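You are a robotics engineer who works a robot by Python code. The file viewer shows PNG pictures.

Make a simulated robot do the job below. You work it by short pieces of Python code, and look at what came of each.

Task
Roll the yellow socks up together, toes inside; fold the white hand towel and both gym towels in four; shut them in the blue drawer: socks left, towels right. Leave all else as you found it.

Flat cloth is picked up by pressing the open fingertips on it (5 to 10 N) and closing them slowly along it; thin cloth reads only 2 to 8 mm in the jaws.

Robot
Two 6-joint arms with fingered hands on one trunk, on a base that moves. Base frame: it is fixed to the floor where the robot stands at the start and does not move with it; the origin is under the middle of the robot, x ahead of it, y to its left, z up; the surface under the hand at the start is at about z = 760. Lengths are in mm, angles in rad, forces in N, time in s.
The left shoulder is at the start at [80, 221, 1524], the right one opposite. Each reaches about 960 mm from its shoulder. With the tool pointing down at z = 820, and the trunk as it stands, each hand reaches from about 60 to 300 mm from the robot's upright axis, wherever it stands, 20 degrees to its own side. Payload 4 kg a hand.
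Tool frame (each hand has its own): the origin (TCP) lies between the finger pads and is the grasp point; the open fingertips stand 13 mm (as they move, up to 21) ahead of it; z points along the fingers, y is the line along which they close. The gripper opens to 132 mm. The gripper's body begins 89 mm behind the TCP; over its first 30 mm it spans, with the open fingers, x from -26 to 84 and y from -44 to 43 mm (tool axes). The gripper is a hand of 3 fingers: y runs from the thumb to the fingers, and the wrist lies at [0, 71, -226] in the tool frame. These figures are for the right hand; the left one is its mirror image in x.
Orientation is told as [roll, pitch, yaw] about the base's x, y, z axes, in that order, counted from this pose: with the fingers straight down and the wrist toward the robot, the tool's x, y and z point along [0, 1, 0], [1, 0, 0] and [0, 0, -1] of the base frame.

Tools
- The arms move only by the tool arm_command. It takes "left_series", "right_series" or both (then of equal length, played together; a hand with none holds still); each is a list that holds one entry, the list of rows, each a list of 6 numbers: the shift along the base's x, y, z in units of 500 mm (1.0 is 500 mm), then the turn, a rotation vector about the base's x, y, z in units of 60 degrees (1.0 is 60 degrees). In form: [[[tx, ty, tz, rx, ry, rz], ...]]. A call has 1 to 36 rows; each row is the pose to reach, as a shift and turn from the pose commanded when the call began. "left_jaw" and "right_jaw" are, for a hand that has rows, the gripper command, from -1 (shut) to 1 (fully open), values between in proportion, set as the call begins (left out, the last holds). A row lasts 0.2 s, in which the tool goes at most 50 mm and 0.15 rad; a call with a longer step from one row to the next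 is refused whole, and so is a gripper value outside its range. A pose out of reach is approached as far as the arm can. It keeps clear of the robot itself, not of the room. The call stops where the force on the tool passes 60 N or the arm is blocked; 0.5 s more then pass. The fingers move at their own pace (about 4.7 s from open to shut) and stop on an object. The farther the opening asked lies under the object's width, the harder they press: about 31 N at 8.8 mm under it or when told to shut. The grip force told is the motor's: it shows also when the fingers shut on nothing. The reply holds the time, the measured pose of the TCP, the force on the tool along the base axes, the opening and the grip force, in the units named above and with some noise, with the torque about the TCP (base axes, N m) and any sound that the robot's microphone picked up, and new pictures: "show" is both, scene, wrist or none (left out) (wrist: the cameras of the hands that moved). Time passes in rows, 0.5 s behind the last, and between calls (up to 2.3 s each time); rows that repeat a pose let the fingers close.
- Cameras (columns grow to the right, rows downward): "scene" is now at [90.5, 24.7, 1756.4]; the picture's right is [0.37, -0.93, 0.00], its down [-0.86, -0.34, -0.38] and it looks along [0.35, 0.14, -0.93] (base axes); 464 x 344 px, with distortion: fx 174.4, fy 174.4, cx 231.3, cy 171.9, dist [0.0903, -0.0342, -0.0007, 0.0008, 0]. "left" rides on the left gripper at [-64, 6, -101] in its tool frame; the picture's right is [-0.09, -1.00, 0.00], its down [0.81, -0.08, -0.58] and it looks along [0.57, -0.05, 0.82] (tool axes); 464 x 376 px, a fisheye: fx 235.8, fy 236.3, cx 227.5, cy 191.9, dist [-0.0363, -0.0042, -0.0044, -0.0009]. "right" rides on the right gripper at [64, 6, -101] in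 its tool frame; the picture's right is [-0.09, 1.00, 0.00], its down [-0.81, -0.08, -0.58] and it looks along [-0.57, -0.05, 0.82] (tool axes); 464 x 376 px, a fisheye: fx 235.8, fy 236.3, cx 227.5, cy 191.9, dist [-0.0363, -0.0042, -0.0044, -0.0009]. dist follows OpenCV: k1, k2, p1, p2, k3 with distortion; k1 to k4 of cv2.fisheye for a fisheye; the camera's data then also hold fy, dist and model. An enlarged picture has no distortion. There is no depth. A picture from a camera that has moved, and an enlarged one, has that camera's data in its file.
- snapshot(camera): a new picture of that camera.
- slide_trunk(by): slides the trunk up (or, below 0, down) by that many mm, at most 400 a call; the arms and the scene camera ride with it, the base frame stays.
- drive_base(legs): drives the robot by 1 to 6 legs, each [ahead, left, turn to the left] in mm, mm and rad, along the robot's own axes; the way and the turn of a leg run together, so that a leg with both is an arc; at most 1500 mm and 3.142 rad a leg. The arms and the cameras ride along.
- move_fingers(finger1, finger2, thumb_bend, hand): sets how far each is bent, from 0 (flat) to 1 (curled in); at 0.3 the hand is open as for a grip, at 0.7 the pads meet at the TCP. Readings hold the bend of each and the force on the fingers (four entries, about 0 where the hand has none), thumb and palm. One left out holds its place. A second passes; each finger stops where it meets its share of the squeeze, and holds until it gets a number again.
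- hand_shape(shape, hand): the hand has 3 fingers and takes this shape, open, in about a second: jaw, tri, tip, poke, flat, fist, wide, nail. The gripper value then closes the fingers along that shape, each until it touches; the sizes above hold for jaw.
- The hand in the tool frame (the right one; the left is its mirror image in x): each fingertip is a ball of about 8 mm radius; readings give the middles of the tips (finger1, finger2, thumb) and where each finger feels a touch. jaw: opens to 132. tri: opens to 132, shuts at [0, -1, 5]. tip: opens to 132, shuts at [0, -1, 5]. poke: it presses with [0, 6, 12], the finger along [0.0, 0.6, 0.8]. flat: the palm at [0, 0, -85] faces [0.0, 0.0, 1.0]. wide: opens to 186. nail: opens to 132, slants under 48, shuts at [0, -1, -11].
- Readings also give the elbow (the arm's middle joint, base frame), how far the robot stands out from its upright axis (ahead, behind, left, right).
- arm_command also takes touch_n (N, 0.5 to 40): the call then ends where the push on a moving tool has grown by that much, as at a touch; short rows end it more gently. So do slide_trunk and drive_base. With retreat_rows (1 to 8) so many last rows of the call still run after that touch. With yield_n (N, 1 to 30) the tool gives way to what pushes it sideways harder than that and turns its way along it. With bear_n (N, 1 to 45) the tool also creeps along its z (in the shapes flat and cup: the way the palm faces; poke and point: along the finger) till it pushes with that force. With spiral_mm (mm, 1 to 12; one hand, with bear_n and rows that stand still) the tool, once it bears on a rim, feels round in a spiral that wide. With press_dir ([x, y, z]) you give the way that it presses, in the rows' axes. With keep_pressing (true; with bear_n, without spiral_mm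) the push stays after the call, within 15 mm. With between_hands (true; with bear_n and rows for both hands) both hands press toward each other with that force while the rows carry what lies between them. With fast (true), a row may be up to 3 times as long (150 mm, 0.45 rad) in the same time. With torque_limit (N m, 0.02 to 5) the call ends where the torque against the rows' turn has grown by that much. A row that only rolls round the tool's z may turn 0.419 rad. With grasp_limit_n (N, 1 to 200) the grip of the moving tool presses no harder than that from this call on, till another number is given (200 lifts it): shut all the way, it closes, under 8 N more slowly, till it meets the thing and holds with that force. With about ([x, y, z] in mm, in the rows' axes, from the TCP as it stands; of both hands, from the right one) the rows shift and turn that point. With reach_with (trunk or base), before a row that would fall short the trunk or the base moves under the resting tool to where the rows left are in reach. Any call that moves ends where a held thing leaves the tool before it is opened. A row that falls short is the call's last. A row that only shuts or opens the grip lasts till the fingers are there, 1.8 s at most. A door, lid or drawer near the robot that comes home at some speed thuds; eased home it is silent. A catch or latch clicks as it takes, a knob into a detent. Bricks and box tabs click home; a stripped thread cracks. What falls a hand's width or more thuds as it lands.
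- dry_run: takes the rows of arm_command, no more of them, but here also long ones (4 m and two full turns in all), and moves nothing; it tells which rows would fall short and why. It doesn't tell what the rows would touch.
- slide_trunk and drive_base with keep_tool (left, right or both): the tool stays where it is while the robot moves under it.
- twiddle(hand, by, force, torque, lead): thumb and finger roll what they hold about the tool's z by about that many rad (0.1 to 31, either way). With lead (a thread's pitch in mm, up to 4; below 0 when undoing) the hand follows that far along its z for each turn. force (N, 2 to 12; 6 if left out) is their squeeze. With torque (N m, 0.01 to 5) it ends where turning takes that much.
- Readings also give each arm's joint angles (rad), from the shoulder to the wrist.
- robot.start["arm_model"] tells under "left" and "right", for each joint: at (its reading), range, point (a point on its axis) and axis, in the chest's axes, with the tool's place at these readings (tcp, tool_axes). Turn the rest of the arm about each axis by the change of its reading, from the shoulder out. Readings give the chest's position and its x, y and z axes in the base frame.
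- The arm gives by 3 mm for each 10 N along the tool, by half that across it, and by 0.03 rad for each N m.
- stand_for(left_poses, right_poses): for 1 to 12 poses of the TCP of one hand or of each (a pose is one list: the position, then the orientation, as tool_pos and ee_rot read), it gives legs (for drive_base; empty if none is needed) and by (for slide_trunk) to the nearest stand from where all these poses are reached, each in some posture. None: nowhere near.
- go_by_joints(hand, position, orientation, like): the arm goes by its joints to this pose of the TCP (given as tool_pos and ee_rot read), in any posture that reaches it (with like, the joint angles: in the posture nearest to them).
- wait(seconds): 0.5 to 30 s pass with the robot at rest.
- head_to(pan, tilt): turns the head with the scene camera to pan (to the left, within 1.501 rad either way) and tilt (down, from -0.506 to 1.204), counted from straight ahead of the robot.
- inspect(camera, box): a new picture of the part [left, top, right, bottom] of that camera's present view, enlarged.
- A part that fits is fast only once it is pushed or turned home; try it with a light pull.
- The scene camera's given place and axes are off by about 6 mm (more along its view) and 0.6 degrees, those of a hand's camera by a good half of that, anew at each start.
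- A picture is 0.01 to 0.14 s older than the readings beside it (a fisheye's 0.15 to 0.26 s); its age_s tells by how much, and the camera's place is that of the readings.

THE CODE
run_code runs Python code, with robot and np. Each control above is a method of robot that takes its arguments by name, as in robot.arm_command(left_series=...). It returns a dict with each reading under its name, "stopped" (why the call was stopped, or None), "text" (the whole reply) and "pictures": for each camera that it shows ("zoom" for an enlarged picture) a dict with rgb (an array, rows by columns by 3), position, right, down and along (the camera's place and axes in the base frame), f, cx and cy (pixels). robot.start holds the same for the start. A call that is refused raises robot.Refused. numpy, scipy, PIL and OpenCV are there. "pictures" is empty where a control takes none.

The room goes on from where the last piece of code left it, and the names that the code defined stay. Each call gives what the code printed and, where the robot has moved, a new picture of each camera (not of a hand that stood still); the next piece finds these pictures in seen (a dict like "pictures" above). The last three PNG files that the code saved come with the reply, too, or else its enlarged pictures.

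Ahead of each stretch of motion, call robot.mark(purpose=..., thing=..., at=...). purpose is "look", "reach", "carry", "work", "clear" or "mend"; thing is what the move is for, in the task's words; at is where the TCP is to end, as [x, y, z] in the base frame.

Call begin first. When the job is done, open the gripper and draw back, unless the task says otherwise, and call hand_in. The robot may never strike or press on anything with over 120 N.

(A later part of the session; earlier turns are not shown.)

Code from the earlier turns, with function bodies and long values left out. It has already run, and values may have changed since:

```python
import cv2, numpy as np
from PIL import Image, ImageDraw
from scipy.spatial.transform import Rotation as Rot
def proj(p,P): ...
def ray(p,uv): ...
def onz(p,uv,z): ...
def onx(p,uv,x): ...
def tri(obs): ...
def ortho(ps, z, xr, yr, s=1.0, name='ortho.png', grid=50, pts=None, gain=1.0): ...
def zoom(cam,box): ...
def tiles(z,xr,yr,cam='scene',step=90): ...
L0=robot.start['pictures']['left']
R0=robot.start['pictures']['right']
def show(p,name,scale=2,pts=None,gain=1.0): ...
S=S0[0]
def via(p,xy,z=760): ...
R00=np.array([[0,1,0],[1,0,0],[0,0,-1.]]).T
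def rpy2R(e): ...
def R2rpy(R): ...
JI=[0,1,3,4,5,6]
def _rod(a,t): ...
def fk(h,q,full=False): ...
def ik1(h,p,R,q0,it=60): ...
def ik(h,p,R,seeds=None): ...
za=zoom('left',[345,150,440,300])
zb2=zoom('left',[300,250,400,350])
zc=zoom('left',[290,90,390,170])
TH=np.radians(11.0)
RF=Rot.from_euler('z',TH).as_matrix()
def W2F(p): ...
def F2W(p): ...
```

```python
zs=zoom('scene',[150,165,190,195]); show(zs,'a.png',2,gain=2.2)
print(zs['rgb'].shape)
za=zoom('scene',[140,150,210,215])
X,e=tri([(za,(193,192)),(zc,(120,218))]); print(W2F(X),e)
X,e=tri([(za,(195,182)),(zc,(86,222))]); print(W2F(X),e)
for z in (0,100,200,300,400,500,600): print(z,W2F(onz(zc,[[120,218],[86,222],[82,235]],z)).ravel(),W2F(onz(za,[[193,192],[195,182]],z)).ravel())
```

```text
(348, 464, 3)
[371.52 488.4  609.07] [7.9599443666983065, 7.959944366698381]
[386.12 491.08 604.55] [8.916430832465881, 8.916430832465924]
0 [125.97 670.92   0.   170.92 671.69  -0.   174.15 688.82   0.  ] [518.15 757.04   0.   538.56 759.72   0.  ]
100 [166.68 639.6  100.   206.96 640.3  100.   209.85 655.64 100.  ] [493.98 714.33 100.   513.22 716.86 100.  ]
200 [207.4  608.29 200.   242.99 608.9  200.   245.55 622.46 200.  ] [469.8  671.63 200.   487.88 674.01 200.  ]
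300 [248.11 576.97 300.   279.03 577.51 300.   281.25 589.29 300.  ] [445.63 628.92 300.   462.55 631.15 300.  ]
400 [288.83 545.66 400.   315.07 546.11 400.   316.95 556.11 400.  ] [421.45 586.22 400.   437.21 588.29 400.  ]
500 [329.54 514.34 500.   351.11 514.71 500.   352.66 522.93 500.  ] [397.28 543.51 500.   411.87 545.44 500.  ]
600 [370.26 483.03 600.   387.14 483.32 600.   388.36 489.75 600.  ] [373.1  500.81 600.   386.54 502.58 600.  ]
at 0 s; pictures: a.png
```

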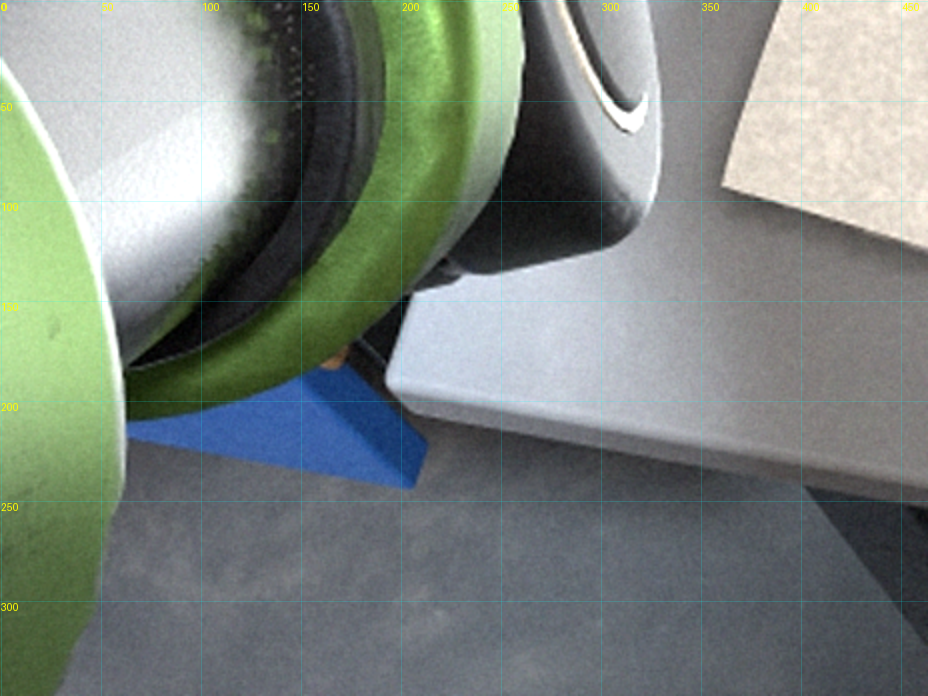

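```python
def Rz(a): return Rot.from_euler('z',a,degrees=True).as_matrix()
def RT(phi,lean=0,beta=None):
    # tool y (thumb->fingers) at heading phi (deg, furniture frame); top of hand leans toward heading beta
    R=Rz(phi)@R00
    if lean:
        b=np.radians(phi if beta is None else beta); ax=np.cross([0,0,1],[np.cos(b),np.sin(b),0])
        R=Rot.from_rotvec(ax*np.radians(lean)).as_matrix()@R
    return R
def stand_ik(h,stand,poses,q0=None,verbose=False):
    u,v,psi,zc=stand; Rb=Rz(psi); o=np.array([u,v,zc]); worst=9; q=q0; qs=[]
    for p,R in poses:
        pc=(np.array(p,float)-o)@Rb; Rc=Rb.T@R
        if q is None:
            s=1 if h=='left' else -1
            sol=[x for x in ik(h,pc,Rc,[[0.2*s,0.3,0,1.2,a,-1.2,b] for a,b in ((0,0),(-.6,-2),(.6,2))]) if x[0][5]<0]
            if not sol: return -1,qs
            q,m=sol[0]
        else:
            q,e,m=ik1(h,pc,Rc,q)
            if e>3e-3: return -e,qs
        qs.append(q); worst=min(worst,m)
        if verbose: print(np.round(p),q[JI],round(m,2))
    return worst,qs
rollB=[]
for (u,v,d) in ((425,965,-53),(490,880,-50),(560,825,-20),(640,820,0),(720,828,0)):
    for a in (-25,0,35,70,35,0): rollB.append(((u,v,785),RT(d+180,a,d)))
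Lp=[((425,700,770),RT(127)),((428,830,830),RT(127))]+rollB
Rp=[((715,540,770),RT(180)),((718,680,830),RT(180)),((720,828,770),RT(180))]
res=[]
for u0 in (-50,50,130):
  for v0 in (450,550,650):
    for psi in (0,15,30,45):
      for zc in (1300,1400,1500):
        st=(u0,v0,psi,zc)
        a=stand_ik('right',st,Rp)[0]
        if a<0: continue
        b=stand_ik('left',st,Lp)[0]
        res.append((round(min(a,b),2),round(a,2),round(b,2),st))
res.sort(reverse=True)
for r in res[:20]: print(r)
```

```text
(np.float64(-0.01), np.float64(0.32), np.float64(-0.01), (130, 550, 15, 1300))
(np.float64(-0.03), np.float64(0.12), np.float64(-0.03), (130, 650, 0, 1300))
(np.float64(-0.05), np.float64(0.08), np.float64(-0.05), (130, 650, 30, 1500))
(np.float64(-0.05), np.float64(0.08), np.float64(-0.05), (130, 650, 15, 1300))
(np.float64(-0.11), np.float64(0.23), np.float64(-0.11), (130, 550, 45, 1400))
(np.float64(-0.12), np.float64(0.54), np.float64(-0.12), (130, 450, 45, 1400))
(np.float64(-0.12), np.float64(0.48), np.float64(-0.12), (130, 450, 30, 1300))
(np.float64(-0.12), np.float64(0.27), np.float64(-0.12), (130, 550, 30, 1300))
(np.float64(-0.13), np.float64(0.34), np.float64(-0.13), (50, 450, 45, 1300))
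(np.float64(-0.13), np.float64(0.16), np.float64(-0.13), (50, 550, 45, 1400))
(np.float64(-0.14), np.float64(0.1), np.float64(-0.14), (50, 550, 45, 1300))
(np.float64(-0.16), np.float64(0.35), np.float64(-0.16), (130, 550, 45, 1500))
(np.float64(-0.16), np.float64(0.14), np.float64(-0.16), (130, 650, 15, 1400))
(np.float64(-0.19), np.float64(0.05), np.float64(-0.19), (50, 650, 15, 1300))
(np.float64(-0.21), np.float64(0.07), np.float64(-0.21), (-50, 550, 45, 1300))
(np.float64(-0.22), np.float64(0.16), np.float64(-0.22), (130, 550, 45, 1300))
(np.float64(-0.24), np.float64(0.36), np.float64(-0.24), (130, 550, 30, 1400))
(np.float64(-0.27), np.float64(0.42), np.float64(-0.27), (130, 450, 45, 1300))
(np.float64(-0.27), np.float64(0.03), np.float64(-0.27), (130, 650, 30, 1400))
(np.float64(-0.31), np.float64(0.21), np.float64(-0.31), (50, 550, 30, 1300))
at 0 s; pictures: none, as the robot has not moved
```

```python
def lean_range(h,st,p,d,opt,mm=0.05):
    phi=d+(180 if opt=='B' else 0)
    m,qs=stand_ik(h,st,[(p,RT(phi,20,d))])
    if m<0: return None
    out=[]
    for sg in (-1,1):
        q=qs[0]; a=20
        while -45<=a+sg*5<=95:
            m,qq=stand_ik(h,st,[(p,RT(phi,a+sg*5,d))],q)
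            if m<mm or np.abs(qq[0]-q).max()>0.6: break
            q=qq[0]; a+=sg*5
        out.append(a)
    return tuple(out)
PB=((425,965,-53),(490,880,-50),(540,840,-25),(600,820,0),(680,825,0))
PA=((425,700,-53),(490,615,-50),(540,565,-25),(600,545,0),(680,545,0))
for st in [(130,600,30,1300),(130,600,45,1300),(100,600,45,1400),(150,550,60,1300),(130,650,0,1300)]:
    print('B',st)
    for h in ('left','right'):
        for opt in 'AB':
            print('  ',h,opt,[lean_range(h,st,(u,v,790),d,opt) for u,v,d in PB])
for st in [(100,600,0,1300),(100,450,15,1300),(100,350,30,1300),(100,350,30,1400)]:
    print('A',st)
    for h in ('left','right'):
        for opt in 'AB':
            print('  ',h,opt,[lean_range(h,st,(u,v,790),d,opt) for u,v,d in PA])
```

```text
B (130, 600, 30, 1300)
   left A [None, None, None, None, None]
   left B [(-45, 55), (-45, 90), (-45, 65), None, None]
   right A [(-45, 90), (-45, 85), (20, 20), None, None]
   right B [None, None, (-45, 95), (-45, 70), (-45, 55)]
B (130, 600, 45, 1300)
   left A [None, None, None, None, None]
   left B [(-45, 95), (-45, 75), (-45, 55), None, None]
   right A [(-45, 95), (-45, 85), None, None, None]
   right B [None, None, (-35, 95), (-45, 85), (-45, 70)]
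B (100, 600, 45, 1400)
   left A [(-45, 20), (20, 20), None, None, None]
   left B [(-45, 70), (-45, 50), (-45, 35), None, None]
   right A [(-45, 70), (-45, 70), (-45, 25), None, None]
   right B [(10, 95), (5, 95), (-45, 85), (-45, 60), (-45, 45)]
B (150, 550, 60, 1300)
   left A [(20, 20), None, None, None, None]
   left B [(-45, 90), (-45, 70), (-45, 45), (20, 20), None]
   right A [(-45, 95), (-45, 90), None, None, None]
   right B [None, None, (10, 95), (-45, 55), (-45, 75)]
B (130, 650, 0, 1300)
   left A [None, None, None, None, None]
   left B [(-10, 45), (-45, 40), (-45, 45), None, None]
   right A [(-45, 70), (-45, 70), (20, 20), None, None]
   right B [(15, 95), (10, 95), (-45, 75), (-45, 45), (-45, 30)]
A (100, 600, 0, 1300)
   left A [None, None, None, None, None]
   left B [(-45, 40), (-45, 50), (20, 20), (-45, 55), (-45, 40)]
   right A [(-45, 65), None, None, None, None]
   right B [None, (-20, 95), (-45, 85), (-45, 65), (-45, 45)]
A (100, 450, 15, 1300)
   left A [None, None, None, None, None]
   left B [(-45, 40), (-45, 50), (20, 20), (-45, 55), (-45, 35)]
   right A [(-45, 85), (-45, 70), None, None, None]
   right B [None, (20, 20), (-45, 90), (-45, 65), (-45, 50)]
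A (100, 350, 30, 1300)
   left A [None, None, None, None, None]
   left B [(-45, 70), (-45, 80), (-45, 60), None, None]
   right A [(-45, 85), (-45, 80), None, None, None]
   right B [None, None, (-45, 95), (-45, 70), (-45, 50)]
A (100, 350, 30, 1400)
   left A [None, None, None, None, None]
   left B [(-45, 80), (-45, 65), (-45, 45), None, None]
   right A [(-45, 65), (-45, 60), (-45, 35), (20, 20), None]
   right B [(-10, 95), (-10, 95), (-45, 75), (-45, 55), (-45, 40)]
at 0 s; pictures: none, as the robot has not moved
```

```python
ST={}
def upd(r):
    for k,v in r.items():
        if k not in('pictures','text'): ST[k]=v
    return r
upd(robot.start)
def basepose():
    x,y,h=ST['robot x, y, heading']; p=W2F([x,y,0]); ax=np.array(ST['chest axes'])[0]
    return p[0],p[1],np.degrees(np.arctan2(ax[1],ax[0])-TH)
def leg(a,b):
    d=(np.array([b[0]-a[0],b[1]-a[1],0])@Rz(a[2]))[:2]; t=np.radians(b[2]-a[2])
    if abs(t)>1e-4:
        V=np.array([[np.sin(t),-(1-np.cos(t))],[1-np.cos(t),np.sin(t)]])/t; d=np.linalg.solve(V,d)
    return [float(d[0]),float(d[1]),float(t)]
def drive(*goals,**kw):
    a=basepose(); legs=[]
    for g in goals: legs.append(leg(a,g)); a=g
    r=upd(robot.drive_base(legs=legs,**kw)); print('drive',np.round(legs,2),'stopped',r['stopped'],'->',np.round(basepose(),1)); return r
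def toF(p):
    q=dict(p)
    for k in('position','right','down','along'): q[k]=W2F(p[k])
    return q
def pose(h):
    return W2F(ST[h+'_tool_pos']),RF.T@rpy2R(ST[h+'_ee_rot'])
def mark(purpose,thing,at): robot.mark(purpose=purpose,thing=thing,at=[float(x) for x in F2W(at)])
a=basepose(); g=(0,560,25)
pl=(pose('left')[0]-[a[0],a[1],0])@Rz(a[2])@Rz(g[2]).T+[g[0],g[1],0]
mark('reach','yellow socks',pl)
r=drive(g)
print(r['text'])
```

```text
drive [[ 70.1  563.34   0.63]] stopped None -> [ -2.3 563.   25.3]
t: 3.8
left_tool_pos: [-70.2, 1229.5, 860.3]
left_ee_rot: [0.002, 0.002, 0.635]
left_force: [0.1, 0.0, 0.2]
left_ft_torque: [-0.01, 0.0, 0.0]
left_gripper_width: 131.9
left_grasp_force: 0.0
left_shape: jaw
left_bend: [0.3, 0.3, 0.3]
left_finger forces: [0.2, 0.0, 0.2, 0.0, 0.0, 0.0]
left_fingertips: [[-12.0, 73.9, 4.2], [12.5, 74.6, 4.7], [-0.3, -75.2, 4.6]]
left_joint angles: [0.625, 0.436, 0.0, 0.911, -0.41, -1.915, -0.651]
left_elbow: [-115.0, 960.0, 1200.0]
right_tool_pos: [334.4, 907.1, 940.7]
right_ee_rot: [0.0, 0.0, 0.634]
right_force: [-0.6, -0.3, -0.2]
right_ft_torque: [0.05, -0.09, 0.01]
right_gripper_width: 131.9
right_grasp_force: 0.1
right_shape: jaw
right_bend: [0.3, 0.3, 0.3]
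right_finger forces: [0.0, 0.1, 0.1, 0.0, 0.0, 0.0]
right_fingertips: [[12.4, 74.6, 4.8], [-11.7, 73.5, 4.5], [0.0, -75.6, 3.6]]
right_joint angles: [-0.417, 0.724, 0.0, 0.661, 0.293, -2.021, 0.459]
right_elbow: [225.0, 661.0, 1268.0]
trunk travel left (down, up): [-776.0, 64.0]
robot x, y, heading: [-109.7, 552.2, 0.633]
stands out: [700.0, 290.0, 580.0, 320.0]
chest position: [-104.1, 553.7, 1523.7]
chest axes: [[0.8054, 0.5927, -0.0029], [-0.5927, 0.8054, 0.0001], [0.0024, 0.0016, 1.0]]
head pan, tilt: [0.379, 1.182]
at 4 s; pictures: scene, right, left
```

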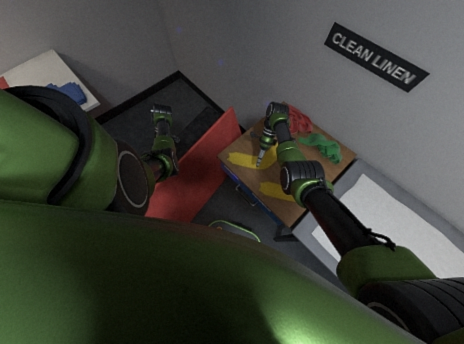

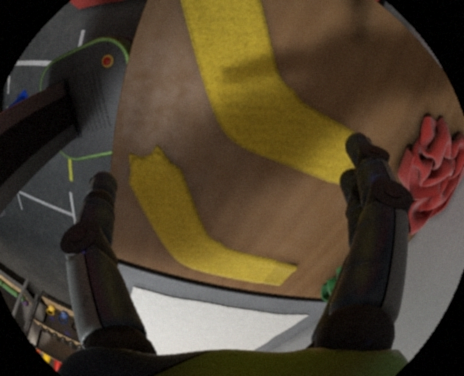

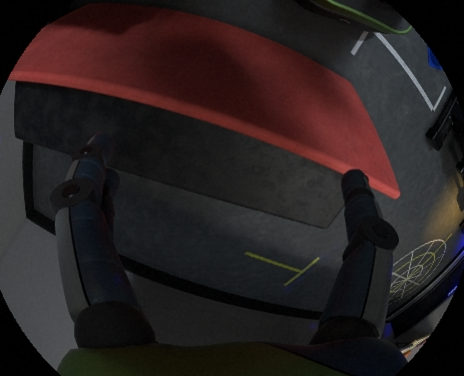

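```python
def snap(cam): return toF(robot.snapshot(camera=cam)['pictures'][cam])
def zoomF(cam,box): return toF(zoom(cam,box))
def tilesF(z,ur,vr,cam='scene',step=90):
    p=snap(cam)
    C=np.array([[x,y,z] for x in np.linspace(*ur,9) for y in np.linspace(*vr,9)]); uv=proj(p,C); uv=uv[uv[:,0]>-1e3]
    h,w=p['rgb'].shape[:2]
    l,t=np.maximum(uv.min(0),0); r,b=np.minimum(uv.max(0),[w,h])
    nx=max(1,int(np.ceil((r-l)/step))); ny=max(1,int(np.ceil((b-t)/step)))
    out=[p]
    for i in range(nx):
        for j in range(ny):
            out.append(zoomF(cam,[max(0,l+(r-l)*i/nx-4),max(0,t+(b-t)*j/ny-4),min(w,l+(r-l)*(i+1)/nx+4),min(h,t+(b-t)*(j+1)/ny+4)]))
    return out
S1=tilesF(760,(300,1050),(400,1150),step=70); R1=tilesF(760,(330,850),(450,1100),'right',step=150); L1=snap('left')
ortho(S1,760,(280,1050),(400,1150),1.2,'a.png',gain=1.4)
ortho(R1,760,(330,850),(430,1120),1.5,'b.png',gain=1.4)
zd=zoomF('scene',[195,135,315,255]); show(zd,'c.png',2,gain=1.8)
```

```text
at 4 s; pictures: a.png, b.png, c.png
```

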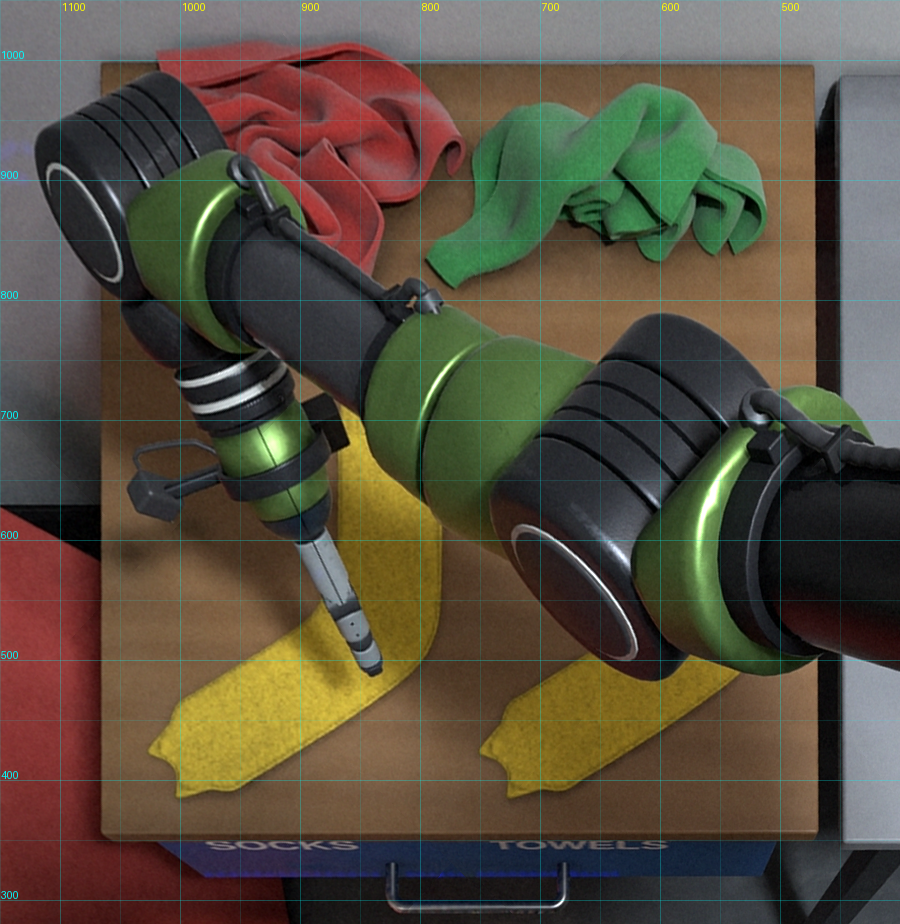

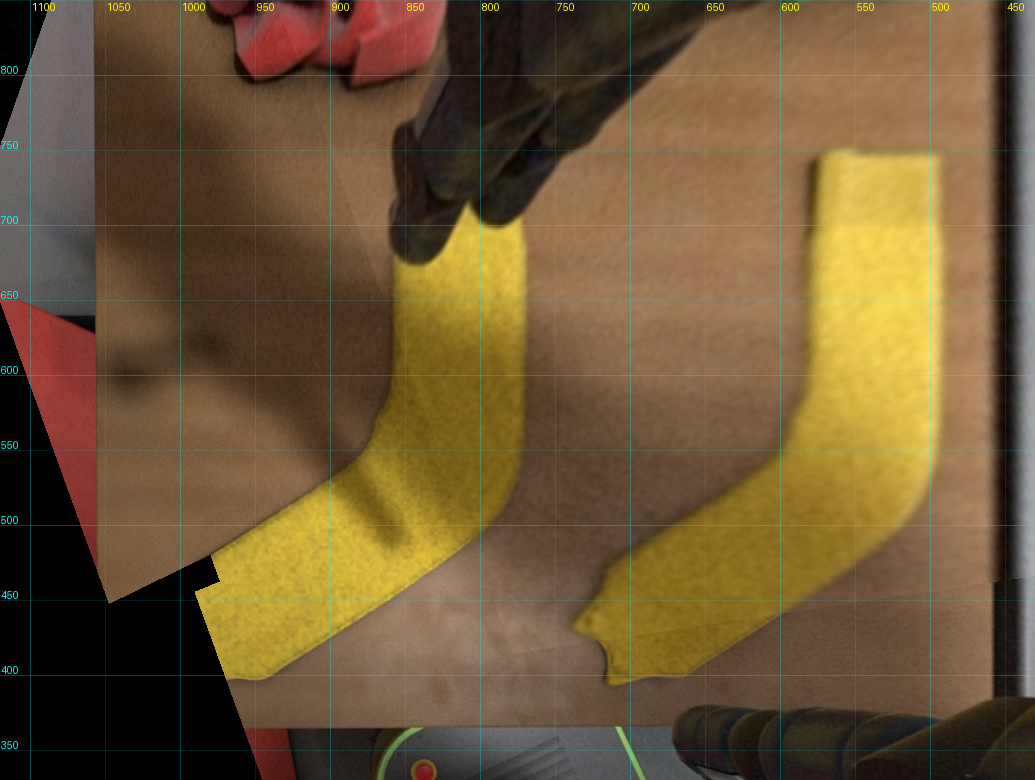

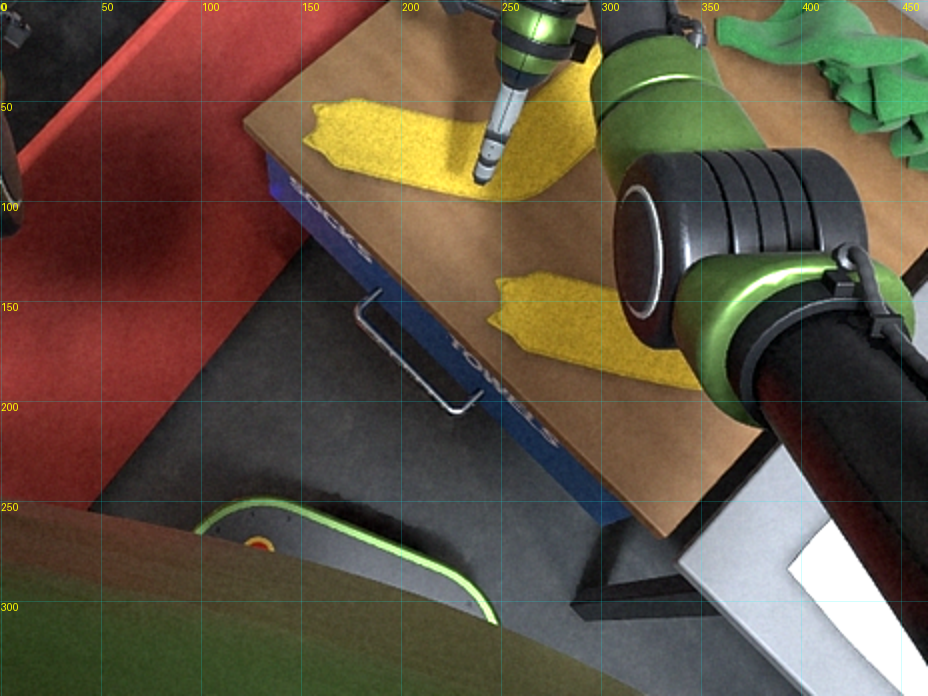

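```python
def tips(h):
    p,R=pose(h); return p+np.array(ST[h+'_fingertips'])@R.T
def show_balls(p,name,C,scale=2,gain=1.0,rad=8):
    show(p,name,scale,gain=gain); I=Image.open(name); D=ImageDraw.Draw(I)
    for c in C:
        d=c-p['position']; d/=np.linalg.norm(d); a=np.cross(d,[0.3,0.1,1]); a/=np.linalg.norm(a); b=np.cross(d,a)
        t=np.linspace(0,2*np.pi,40); uv=proj(p,c+rad*(np.outer(np.cos(t),a)+np.outer(np.sin(t),b)))
        D.line([tuple((x+.5)*scale) for x in uv],fill=(255,0,255))
    I.save(name)
Sf=tilesF(0,(0,900),(200,1200),step=70)
ortho(Sf,0,(-100,900),(100,1300),0.7,'a.png',gain=2)
show_balls(R1[0],'b.png',tips('right'),gain=1.5)
show_balls(L1,'c.png',tips('left'),gain=2)
```

```text
at 4 s; pictures: a.png, b.png, c.png
```

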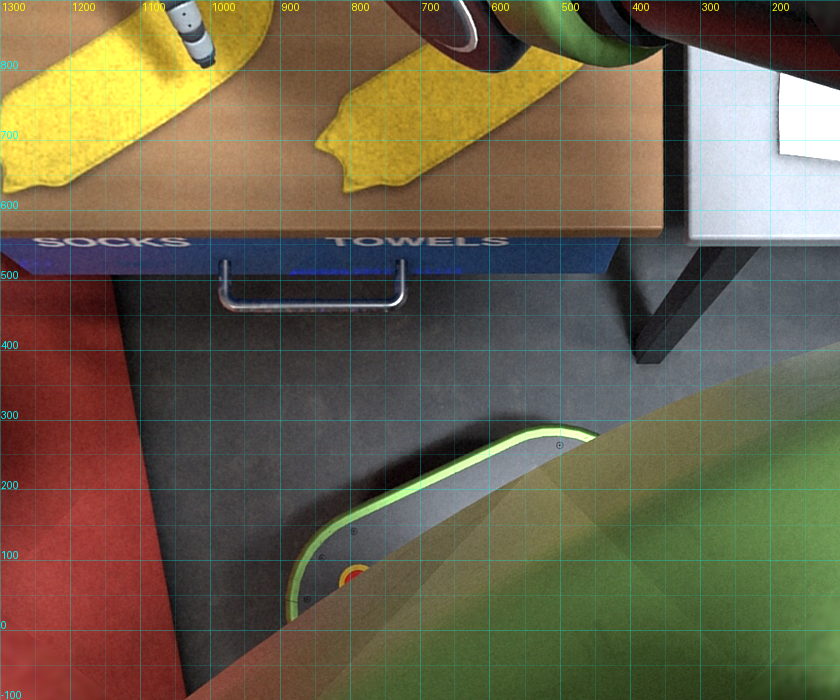

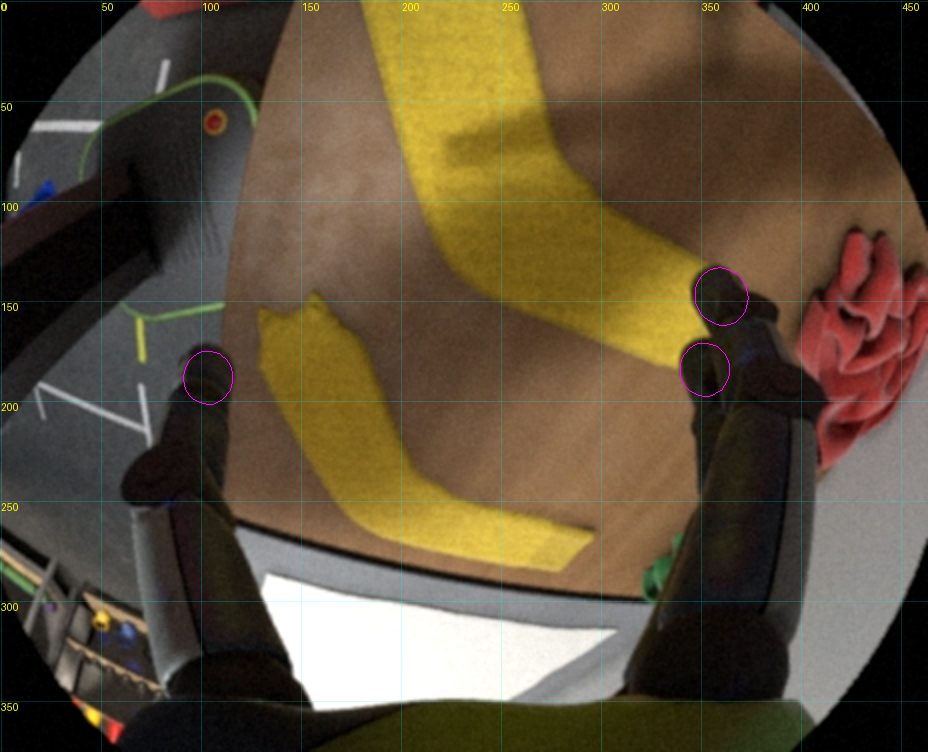

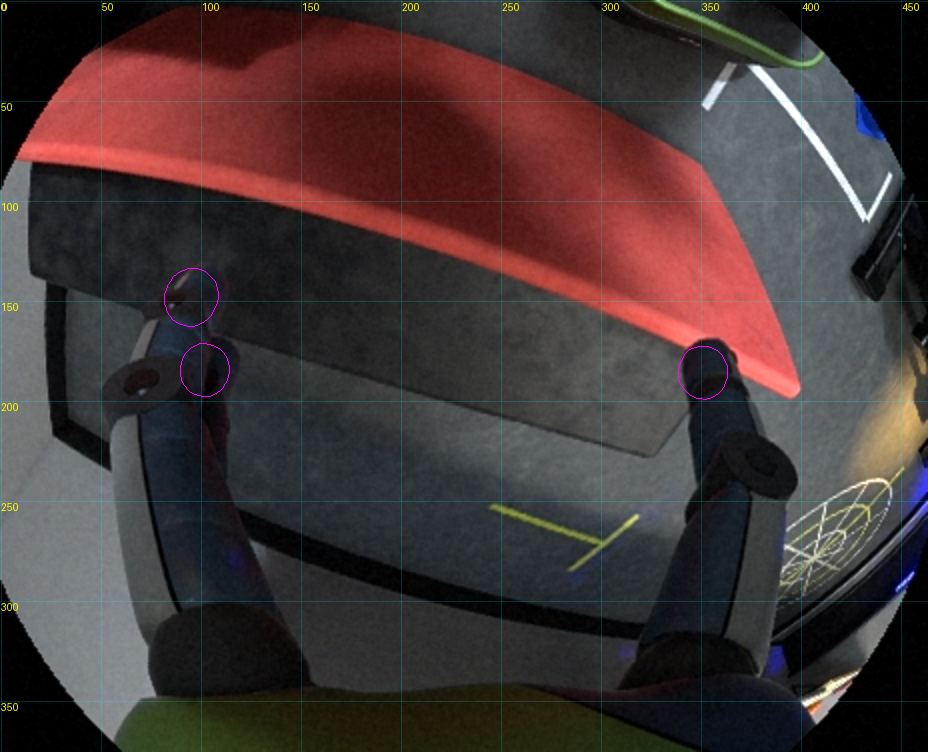

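```python
from scipy.spatial.transform import Slerp
from scipy.interpolate import PchipInterpolator
CMD={'left':None,'right':None}
def cmdpose(h):
    p,R=pose(h)
    if CMD[h] is not None and np.linalg.norm(CMD[h][0]-p)<8: return CMD[h]
    f=W2F(ST[h+'_force']); z=R[:,2]; fa=(f@z)*z
    if np.linalg.norm(f)>2.5: p=p-0.3*fa-0.15*(f-fa)
    return p,R
def jawv(w): return float(np.clip(w/66-1,-1,1))
def plan(W,v=45,w=0.135,ease=True,nmin=1,start=None):
    # W: hand -> list of (p,R), same length for both; smooth path through them
    hs=list(W); n=len(W[hs[0]]); P={};Q={}
    for h in hs:
        p,R=cmdpose(h) if start is None else start[h]; ps=[np.array(p,float)];Rs=[R]
        for a,b in W[h]:
            ps.append(ps[-1] if a is None else np.array(a,float)); Rs.append(Rs[-1] if b is None else b)
        P[h]=np.array(ps); Q[h]=Rot.from_matrix(np.array(Rs))
    seg=np.max([np.maximum(np.linalg.norm(np.diff(P[h],axis=0),axis=1)/v,(Q[h][1:]*Q[h][:-1].inv()).magnitude()/w) for h in hs],axis=0)+1e-3
    t=np.r_[0,np.cumsum(seg)]; T=np.linspace(0,t[-1],600)
    fp={h:(PchipInterpolator(t,P[h]) if n>1 else (lambda x,h=h:P[h][0]+np.outer(np.asarray(x)/t[-1],P[h][1]-P[h][0]))) for h in hs}; fq={h:Slerp(t,Q[h]) for h in hs}
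    ds=np.max([np.maximum(np.linalg.norm(np.diff(fp[h](T),axis=0),axis=1)/v,(fq[h](T[1:])*fq[h](T[:-1]).inv()).magnitude()/w) for h in hs],axis=0)+1e-9
    s=np.r_[0,np.cumsum(ds)]; L=s[-1]
    N=max(nmin,int(np.ceil(L+(1 if ease and L>2 else 0))))
    st=np.ones(N)
    if ease and N>2: st[0]=st[-1]=0.5
    tt=np.clip(np.interp(np.cumsum(st)/st.sum()*L,s,T),0,t[-1])
    return {h:list(zip(fp[h](tt),fq[h](tt).as_matrix())) for h in hs}
def rows_of(h,traj):
    p0,R0=cmdpose(h)
    return [[float(x) for x in np.r_[F2W(p-p0)/500,F2W(Rot.from_matrix(R@R0.T).as_rotvec())/(np.pi/3)]] for p,R in traj]
def brief(hs=('left','right')):
    for h in hs:
        p,R=pose(h); print(' ',h,'p',np.round(p,1),'y',np.round(R[:,1],2),'z',np.round(R[:,2],2),'F',np.round(W2F(ST[h+'_force']),1),'w',ST[h+'_gripper_width'],'g',ST[h+'_grasp_force'],'tipz',np.round(tips(h)[:,2],1),'ff',ST[h+'_finger forces'],'q',np.round(np.array(ST[h+'_joint angles'])[JI],2))
LOG=[]
def run(T,jaw=None,hold=0,quiet=False,**kw):
    hs=list(T); T={h:T[h]+[T[h][-1]]*hold for h in hs}; N=len(T[hs[0]]); k=0
    nch=int(np.ceil(N/36)); ch=int(np.ceil(N/nch))
    while k<N:
        a={h+'_series':[rows_of(h,T[h][k:k+ch])] for h in hs}
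        if jaw and k==0:
            for h in jaw: a[h+'_jaw']=jawv(jaw[h])
        r=upd(robot.arm_command(**a,**kw)); LOG.append(r['text'])
        for h in hs:
            last=T[h][min(N,k+ch)-1]
            CMD[h]=None if (r['stopped'] or 'bear_n' in kw or 'yield_n' in kw or np.linalg.norm(pose(h)[0]-last[0])>8) else last
        extra=[l for l in r['text'].split('\n') if l.split(':')[0] not in robot.start and not l.startswith('at ')]
        if extra: print('  note:',extra)
        if r['stopped']: print('  STOPPED',r['stopped']); break
        k+=ch
    if not quiet: brief(hs)
    return r
def go(left=None,right=None,v=45,w=0.135,nmin=1,ease=True,**kw):
    W={h:x for h,x in(('left',left),('right',right)) if x is not None}
    return run(plan(W,v,w,ease,nmin),**kw)
def chest():
    return W2F(ST['chest position']),RF.T@np.array(ST['chest axes']).T
def check(T,dz=0,verbose=False):
    o,Rb=chest(); o=o+[0,0,dz]; Rb=Rot.from_matrix(Rb).as_matrix()
    for h in T:
        q=np.array(ST[h+'_joint angles'],float); mm=9; me=0; dq=0; wi=0
        for i,(p,R) in enumerate(T[h]):
            q2,e,m=ik1(h,(p-o)@Rb,Rb.T@R,q); dq=max(dq,np.abs(q2-q).max()); q=q2
            if m<mm: mm=m;wi=i
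            me=max(me,e)
            if verbose: print(i,np.round(p),q[JI],round(m,2),round(e,3))
        print(' check',h,'rows',len(T[h]),'margin %.2f at %d err %.3f maxdq %.2f'%(mm,wi,me,dq),'q end',q[JI])
def dry(T):
    n=len(next(iter(T.values()))); idx=np.unique(np.round(np.linspace(0,n-1,min(n,36))).astype(int))
    r=robot.dry_run(**{h+'_series':[rows_of(h,[T[h][i] for i in idx])] for h in T}); print(' dry:',r['text'])
def trunk(by,**kw):
    r=upd(robot.slide_trunk(by=float(by),**kw)); CMD['left']=CMD['right']=None; print('trunk',r['stopped'],ST['chest position']); return r
Lp=[((436,692,770),RT(125)),((437,830,830),RT(125)),((437,969,770),RT(125))]
Rp=[((710,537,770),RT(180)),((710,680,830),RT(180)),((710,814,770),RT(180))]
for st in [(110,610,45,1300),(110,620,40,1320),(90,610,45,1300)]:
    print(st)
    stand_ik('left',st,Lp,verbose=True); stand_ik('right',st,Rp,verbose=True)
    print([lean_range('left',st,(u,v,790),d,'B') for u,v,d in PB[:3]],[lean_range('right',st,(u,v,790),d,'B') for u,v,d in PB[2:]])
```

```text
(110, 610, 45, 1300)
[436 692 770] [-0.96  0.05  1.83  0.48 -1.37  2.39] 0.62
[437 830 830] [-0.61  0.09  1.96  0.63 -1.69  2.2 ] 0.32
[437 969 770] [-0.29  0.17  1.68  0.7  -1.71  1.84] 0.3
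[(-45, 90), (-45, 70), (-45, 50)] [(-45, 95), (-45, 80), (-45, 65)]
(110, 620, 40, 1320)
[436 692 770] [-0.93 -0.    1.83  0.46 -1.3   2.41] 0.59
[437 830 830] [-0.56  0.02  1.98  0.61 -1.63  2.2 ] 0.38
[437 969 770] [-0.22  0.09  1.71  0.7  -1.67  1.83] 0.34
[(-45, 90), (-45, 70), (-45, 50)] [(-45, 95), (-45, 75), (-45, 60)]
(90, 610, 45, 1300)
[436 692 770] [-0.95  0.1   1.77  0.49 -1.36  2.37] 0.63
[437 830 830] [-0.62  0.14  1.9   0.63 -1.67  2.2 ] 0.34
[437 969 770] [-0.31  0.22  1.62  0.7  -1.69  1.85] 0.32
[(-45, 85), (-45, 65), (-45, 45)] [(-45, 95), (-45, 80), (-45, 60)]
at 4 s; pictures: none, as the robot has not moved
```

```python
Rp=[((710,537,770),RT(160)),((710,680,830),RT(160)),((710,814,770),RT(160))]
print(stand_ik('right',(110,610,45,1300),Rp,verbose=True)[0])
mark('reach','yellow socks',(436,692,850))
r=drive((110,610,45))
print(pose('left')[0],pose('right')[0],ST['stands out'])
T=plan({'left':[((250,1000,890),RT(85)),((436,692,860),RT(125))],'right':[((600,760,930),RT(105)),((710,537,860),RT(160))]})
check(T); dry(T)
```

```text
[710 537 770] [ 0.62 -0.13  2.02 -0.34 -1.28 -2.63] 0.37
[710 680 830] [ 0.23  0.05  2.01 -0.53 -1.58 -2.38] 0.43
[710 814 770] [-0.01  0.23  1.6  -0.63 -1.51 -2.06] 0.49
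0.37063306722968337
drive [[119.48 -26.4    0.34]] stopped None -> [111.6 608.8  45.4]
[  40.88 1286.23  859.6 ] [ 491.15 1032.05  941.  ] [700.0, 290.0, 580.0, 310.0]
 check left rows 17 margin 0.00 at 1 err 0.341 maxdq 0.23 q end [-0.98  0.04  1.45  0.56 -1.03  2.19]
 check right rows 17 margin 0.00 at 0 err 0.407 maxdq 0.23 q end [ 0.64 -0.14  1.65 -0.4  -0.91 -2.48]
 dry: left hand would fall short: row 2, 3, 4, 5, 6, 7, 8, 9, 10, 11, 12, 13, 14, 15, 16, 17 (row 2: joint 5 at its end (1 is at the shoulder); short by 30.0 mm and 0.052 rad; another posture of the arm reaches the last pose; with reach_with the robot looks for a place from which the rows are in reach)
right hand would fall short: row 1, 2, 3, 4, 5, 6, 7, 8, 9, 10, 11, 12, 13, 14, 15, 16, 17 (row 1: joint 5 at its end (1 is at the shoulder); short by 19.0 mm and 0.052 rad; another posture of the arm reaches the last pose; with reach_with the robot looks for a place from which the rows are in reach)
left fingertips at the last pose, as now bent (base frame): [[251.0, 822.0, 856.0], [235.0, 804.0, 856.0], [350.0, 710.0, 857.0]]
right fingertips at the last pose, as now bent (base frame): [[520.0, 661.0, 856.0], [524.0, 685.0, 856.0], [669.0, 649.0, 857.0]]
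at 6 s; pictures: scene, right, left
```

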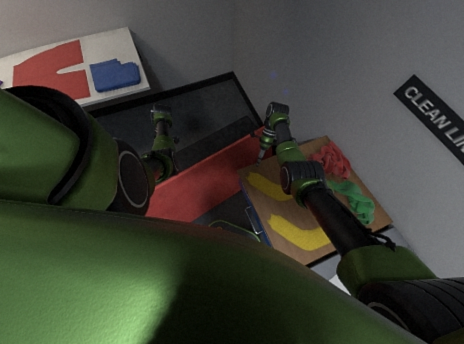

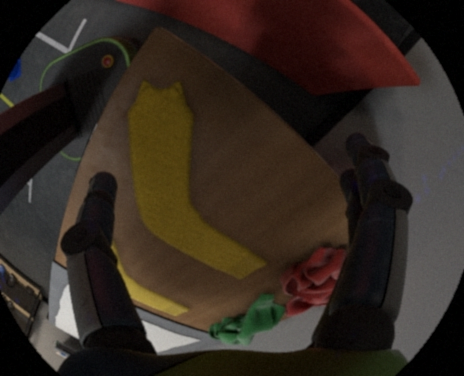

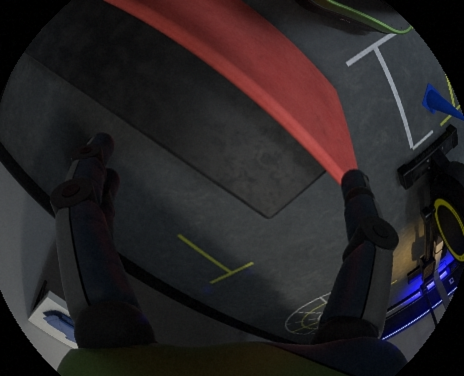

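```python
z1=zoomF('scene',[0,15,170,125]); show(z1,'c.png',1.6,gain=1.4)
S2=tilesF(760,(350,1020),(440,1100),step=70); R2=tilesF(760,(350,850),(650,1100),'right',step=150)
ortho(S2,760,(330,1030),(430,1120),1.2,'a.png',gain=1.5)
ortho(R2,760,(330,850),(430,1120),1.5,'b.png',gain=2)
def jpath(h,goal,qseed=None,n=8,lift=0,dz=0,q0=None,start=None):
    # waypoints along a joint-space line to goal=(p,R)
    o,Rb=chest(); o=o+[0,0,dz]; Rb=Rot.from_matrix(Rb).as_matrix()
    q0=np.array(ST[h+'_joint angles'] if q0 is None else q0,float); p1=np.array(goal[0],float)
    if qseed is None:
        sol=ik(h,(p1-o)@Rb,Rb.T@goal[1]); q1=min(sol,key=lambda s:np.abs(s[0]-q0).sum())[0]
    else:
        s=np.zeros(7); s[JI]=qseed; q1,e,m=ik1(h,(p1-o)@Rb,Rb.T@goal[1],s); assert e<3e-3,e
    p0,R0=cmdpose(h) if start is None else start; a,b=fk(h,q0); ep=p0-(o+Rb@a); eR=Rot.from_matrix(R0@(Rb@b).T).as_rotvec()
    out=[]
    for s in np.linspace(0,1,n+1)[1:]:
        a,b=fk(h,q0+(q1-q0)*s)
        out.append((o+Rb@a+ep*(1-s)+[0,0,lift*np.sin(np.pi*s)],Rot.from_rotvec(eR*(1-s)).as_matrix()@Rb@b))
    return out
W={'left':jpath('left',((436,692,860),RT(125))),'right':jpath('right',((710,537,860),RT(160)))}
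for h in W:
    for p,R in W[h]: print(h,np.round(p),np.round(R[:,2],2),np.round(R[:,1],2))
T=plan(W); check(T); dry(T)
```

```text
left [ 142. 1298.  850.] [ 0.01  0.24 -0.97] [0.64 0.74 0.19]
left [ 242. 1280.  849.] [ 0.05  0.42 -0.91] [0.53 0.76 0.38]
left [ 330. 1233.  851.] [ 0.09  0.52 -0.85] [0.35 0.78 0.52]
left [ 401. 1158.  853.] [ 0.11  0.56 -0.82] [0.14 0.81 0.57]
left [ 448. 1061.  852.] [ 0.12  0.53 -0.84] [-0.09  0.85  0.52]
left [471. 947. 850.] [ 0.11  0.42 -0.9 ] [-0.29  0.88  0.38]
left [468. 822. 851.] [ 0.07  0.24 -0.97] [-0.45  0.87  0.19]
left [436. 692. 860.] [ 0.  0. -1.] [-0.57  0.82  0.  ]
right [ 555. 1025.  911.] [-0.02  0.25 -0.97] [0.59 0.79 0.19]
right [612. 999. 893.] [-0.02  0.44 -0.9 ] [0.41 0.82 0.39]
right [657. 954. 881.] [-0.04  0.55 -0.83] [0.17 0.82 0.54]
right [689. 892. 871.] [-0.07  0.59 -0.8 ] [-0.11  0.8   0.6 ]
right [708. 817. 861.] [-0.09  0.56 -0.83] [-0.4   0.74  0.54]
right [717. 730. 852.] [-0.09  0.44 -0.89] [-0.65  0.65  0.39]
right [718. 635. 850.] [-0.06  0.26 -0.96] [-0.83  0.52  0.19]
right [710. 537. 860.] [ 0.  0. -1.] [-0.94  0.34 -0.  ]
 check left rows 21 margin 0.13 at 0 err 0.000 maxdq 0.16 q end [-0.98  0.04  1.45  0.56 -1.03  2.19]
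 check right rows 21 margin 0.04 at 0 err 0.000 maxdq 0.16 q end [ 0.64 -0.14  1.65 -0.4  -0.91 -2.48]
 dry: every row is in reach
left fingertips at the last pose, as now bent (base frame): [[251.0, 822.0, 856.0], [235.0, 804.0, 856.0], [350.0, 710.0, 857.0]]
right fingertips at the last pose, as now bent (base frame): [[520.0, 661.0, 856.0], [524.0, 685.0, 856.0], [669.0, 649.0, 857.0]]
at 6 s; pictures: scene, c.png, a.png, b.png
```

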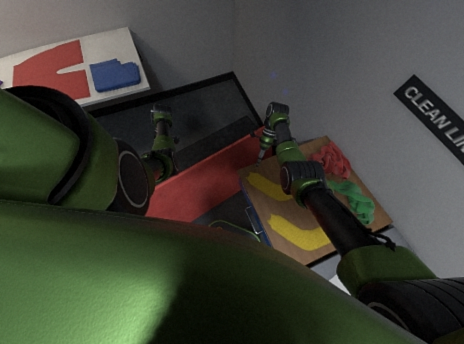

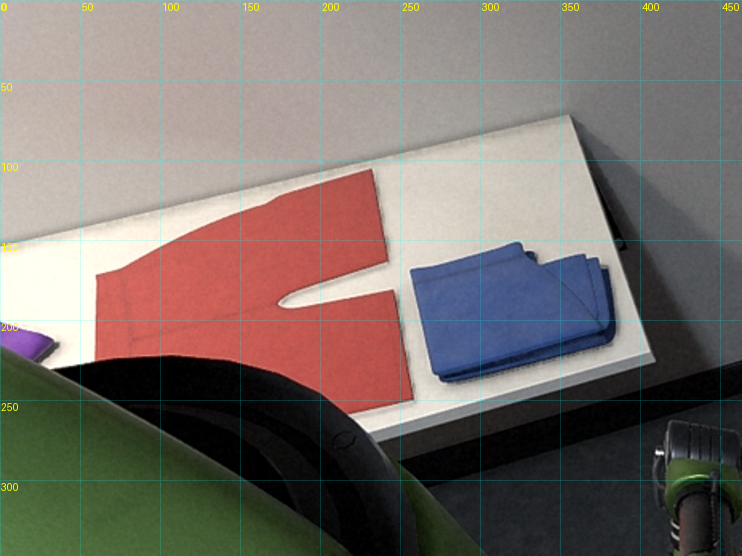

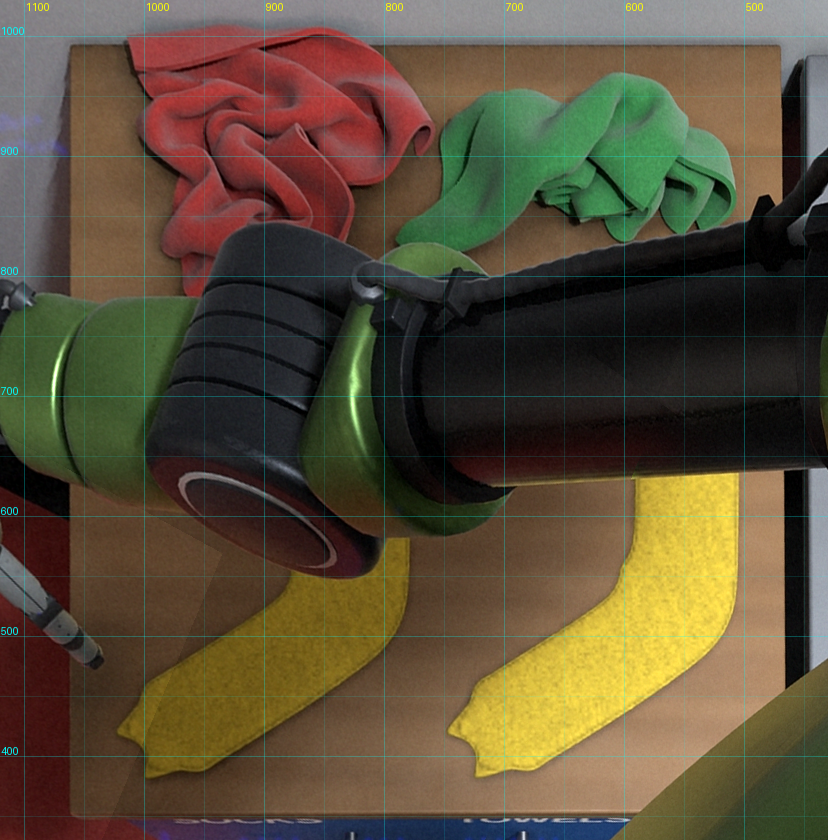

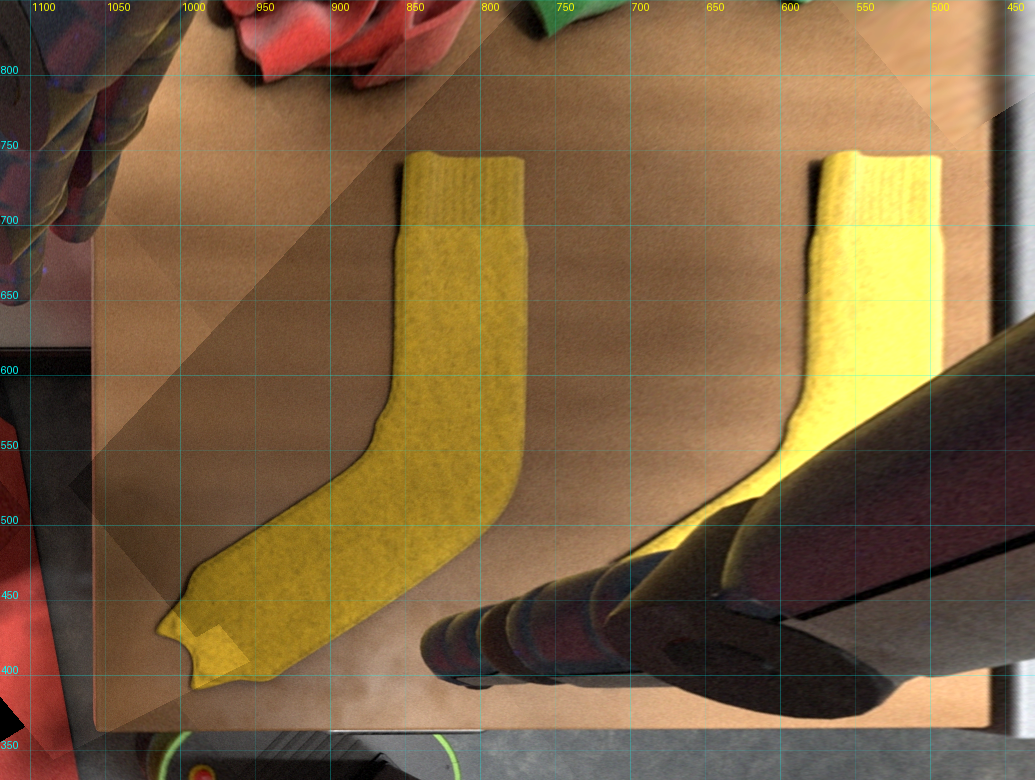

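```python
W={'left':jpath('left',((436,692,835),RT(125)),lift=15),'right':jpath('right',((710,537,835),RT(160)),lift=15)}
T=plan(W); check(T)
mark('reach','yellow socks',(436,692,835))
r=run(T,jaw={'left':45,'right':45})
print(ST['left_fingertips'],ST['right_fingertips'],ST['chest position'])
r=trunk(1310-ST['chest position'][2],keep_tool='both'); brief()
```

```text
check left rows 21 margin 0.12 at 0 err 0.000 maxdq 0.16 q end [-0.98  0.06  1.36  0.58 -0.96  2.14]
 check right rows 21 margin 0.03 at 0 err 0.000 maxdq 0.16 q end [ 0.64 -0.13  1.56 -0.43 -0.84 -2.45]
  note: ["left joints allow a turn about the tool's z of: [5.411, -0.524]", "right joints allow a turn about the tool's z of: [2.094, -0.349]"]
  left p [435.9 691.4 836.1] y [-0.57  0.82  0.  ] z [-0.01 -0.   -1.  ] F [-0.2  0.   0.2] w 44.7 g 0.0 tipz [830.7 831.5 832. ] ff [0.0, 0.0, 0.0, 0.0, 0.0, 0.0] q [-0.98  0.06  1.36  0.58 -0.97  2.15]
  right p [709.3 536.  836. ] y [-0.94  0.34  0.  ] z [-0.01 -0.   -1.  ] F [-0.6  0.7  0.3] w 45.2 g 0.1 tipz [830.9 831.  831.8] ff [0.0, 0.1, 0.0, 0.0, 0.1, 0.0] q [ 0.64 -0.14  1.57 -0.42 -0.85 -2.46]
[[-12.8, 30.9, 5.4], [11.3, 30.8, 4.8], [0.2, -30.7, 4.0]] [[12.2, 29.2, 5.3], [-11.6, 30.6, 5.1], [0.2, -30.9, 4.0]] [-3.8, 621.2, 1523.6]
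trunk None [-3.9, 621.1, 1310.2]
  left p [436.1 691.3 836.5] y [-0.57  0.82  0.  ] z [-0.01 -0.   -1.  ] F [0.  0.1 0.3] w 44.7 g 0.1 tipz [831.1 831.9 832.4] ff [0.0, 0.0, 0.0, 0.0, 0.0, 0.0] q [-0.98  0.09  1.96  0.47 -1.52  2.48]
  right p [709.4 535.8 836.7] y [-0.94  0.34  0.  ] z [-0.01 -0.   -1.  ] F [-0.4  0.2  0.2] w 45.2 g 0.0 tipz [831.6 831.7 832.6] ff [0.1, 0.0, 0.1, 0.0, 0.0, 0.0] q [ 0.64 -0.1   2.17 -0.32 -1.44 -2.71]
at 15 s; pictures: scene, right, left
```

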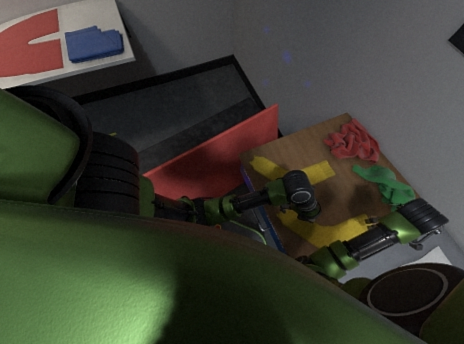

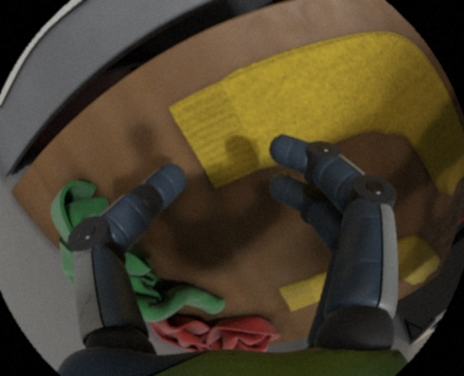

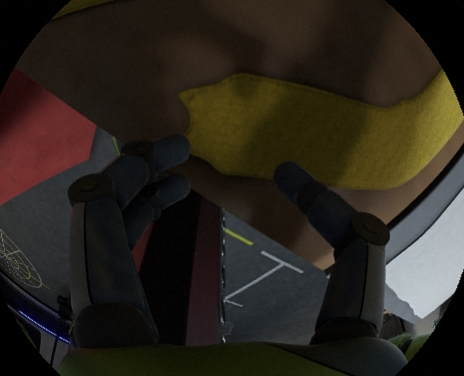

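```python
def view(cam,ur,vr,name,z=762,s=2.0,gain=1.5,pts=None,step=None,grid=50):
    ps=tilesF(z,ur,vr,cam,step or (70 if cam=='scene' else 200))
    if pts is None and cam!='scene': pts=tips(cam)
    ortho(ps,z,ur,vr,s,name,gain=gain,pts=pts,grid=grid); return ps
_=view('left',(350,600),(520,820),'a.png',s=2.5,gain=2)
_=view('right',(560,820),(420,700),'b.png',s=2.5)
```

```text
at 15 s; pictures: a.png, b.png
```

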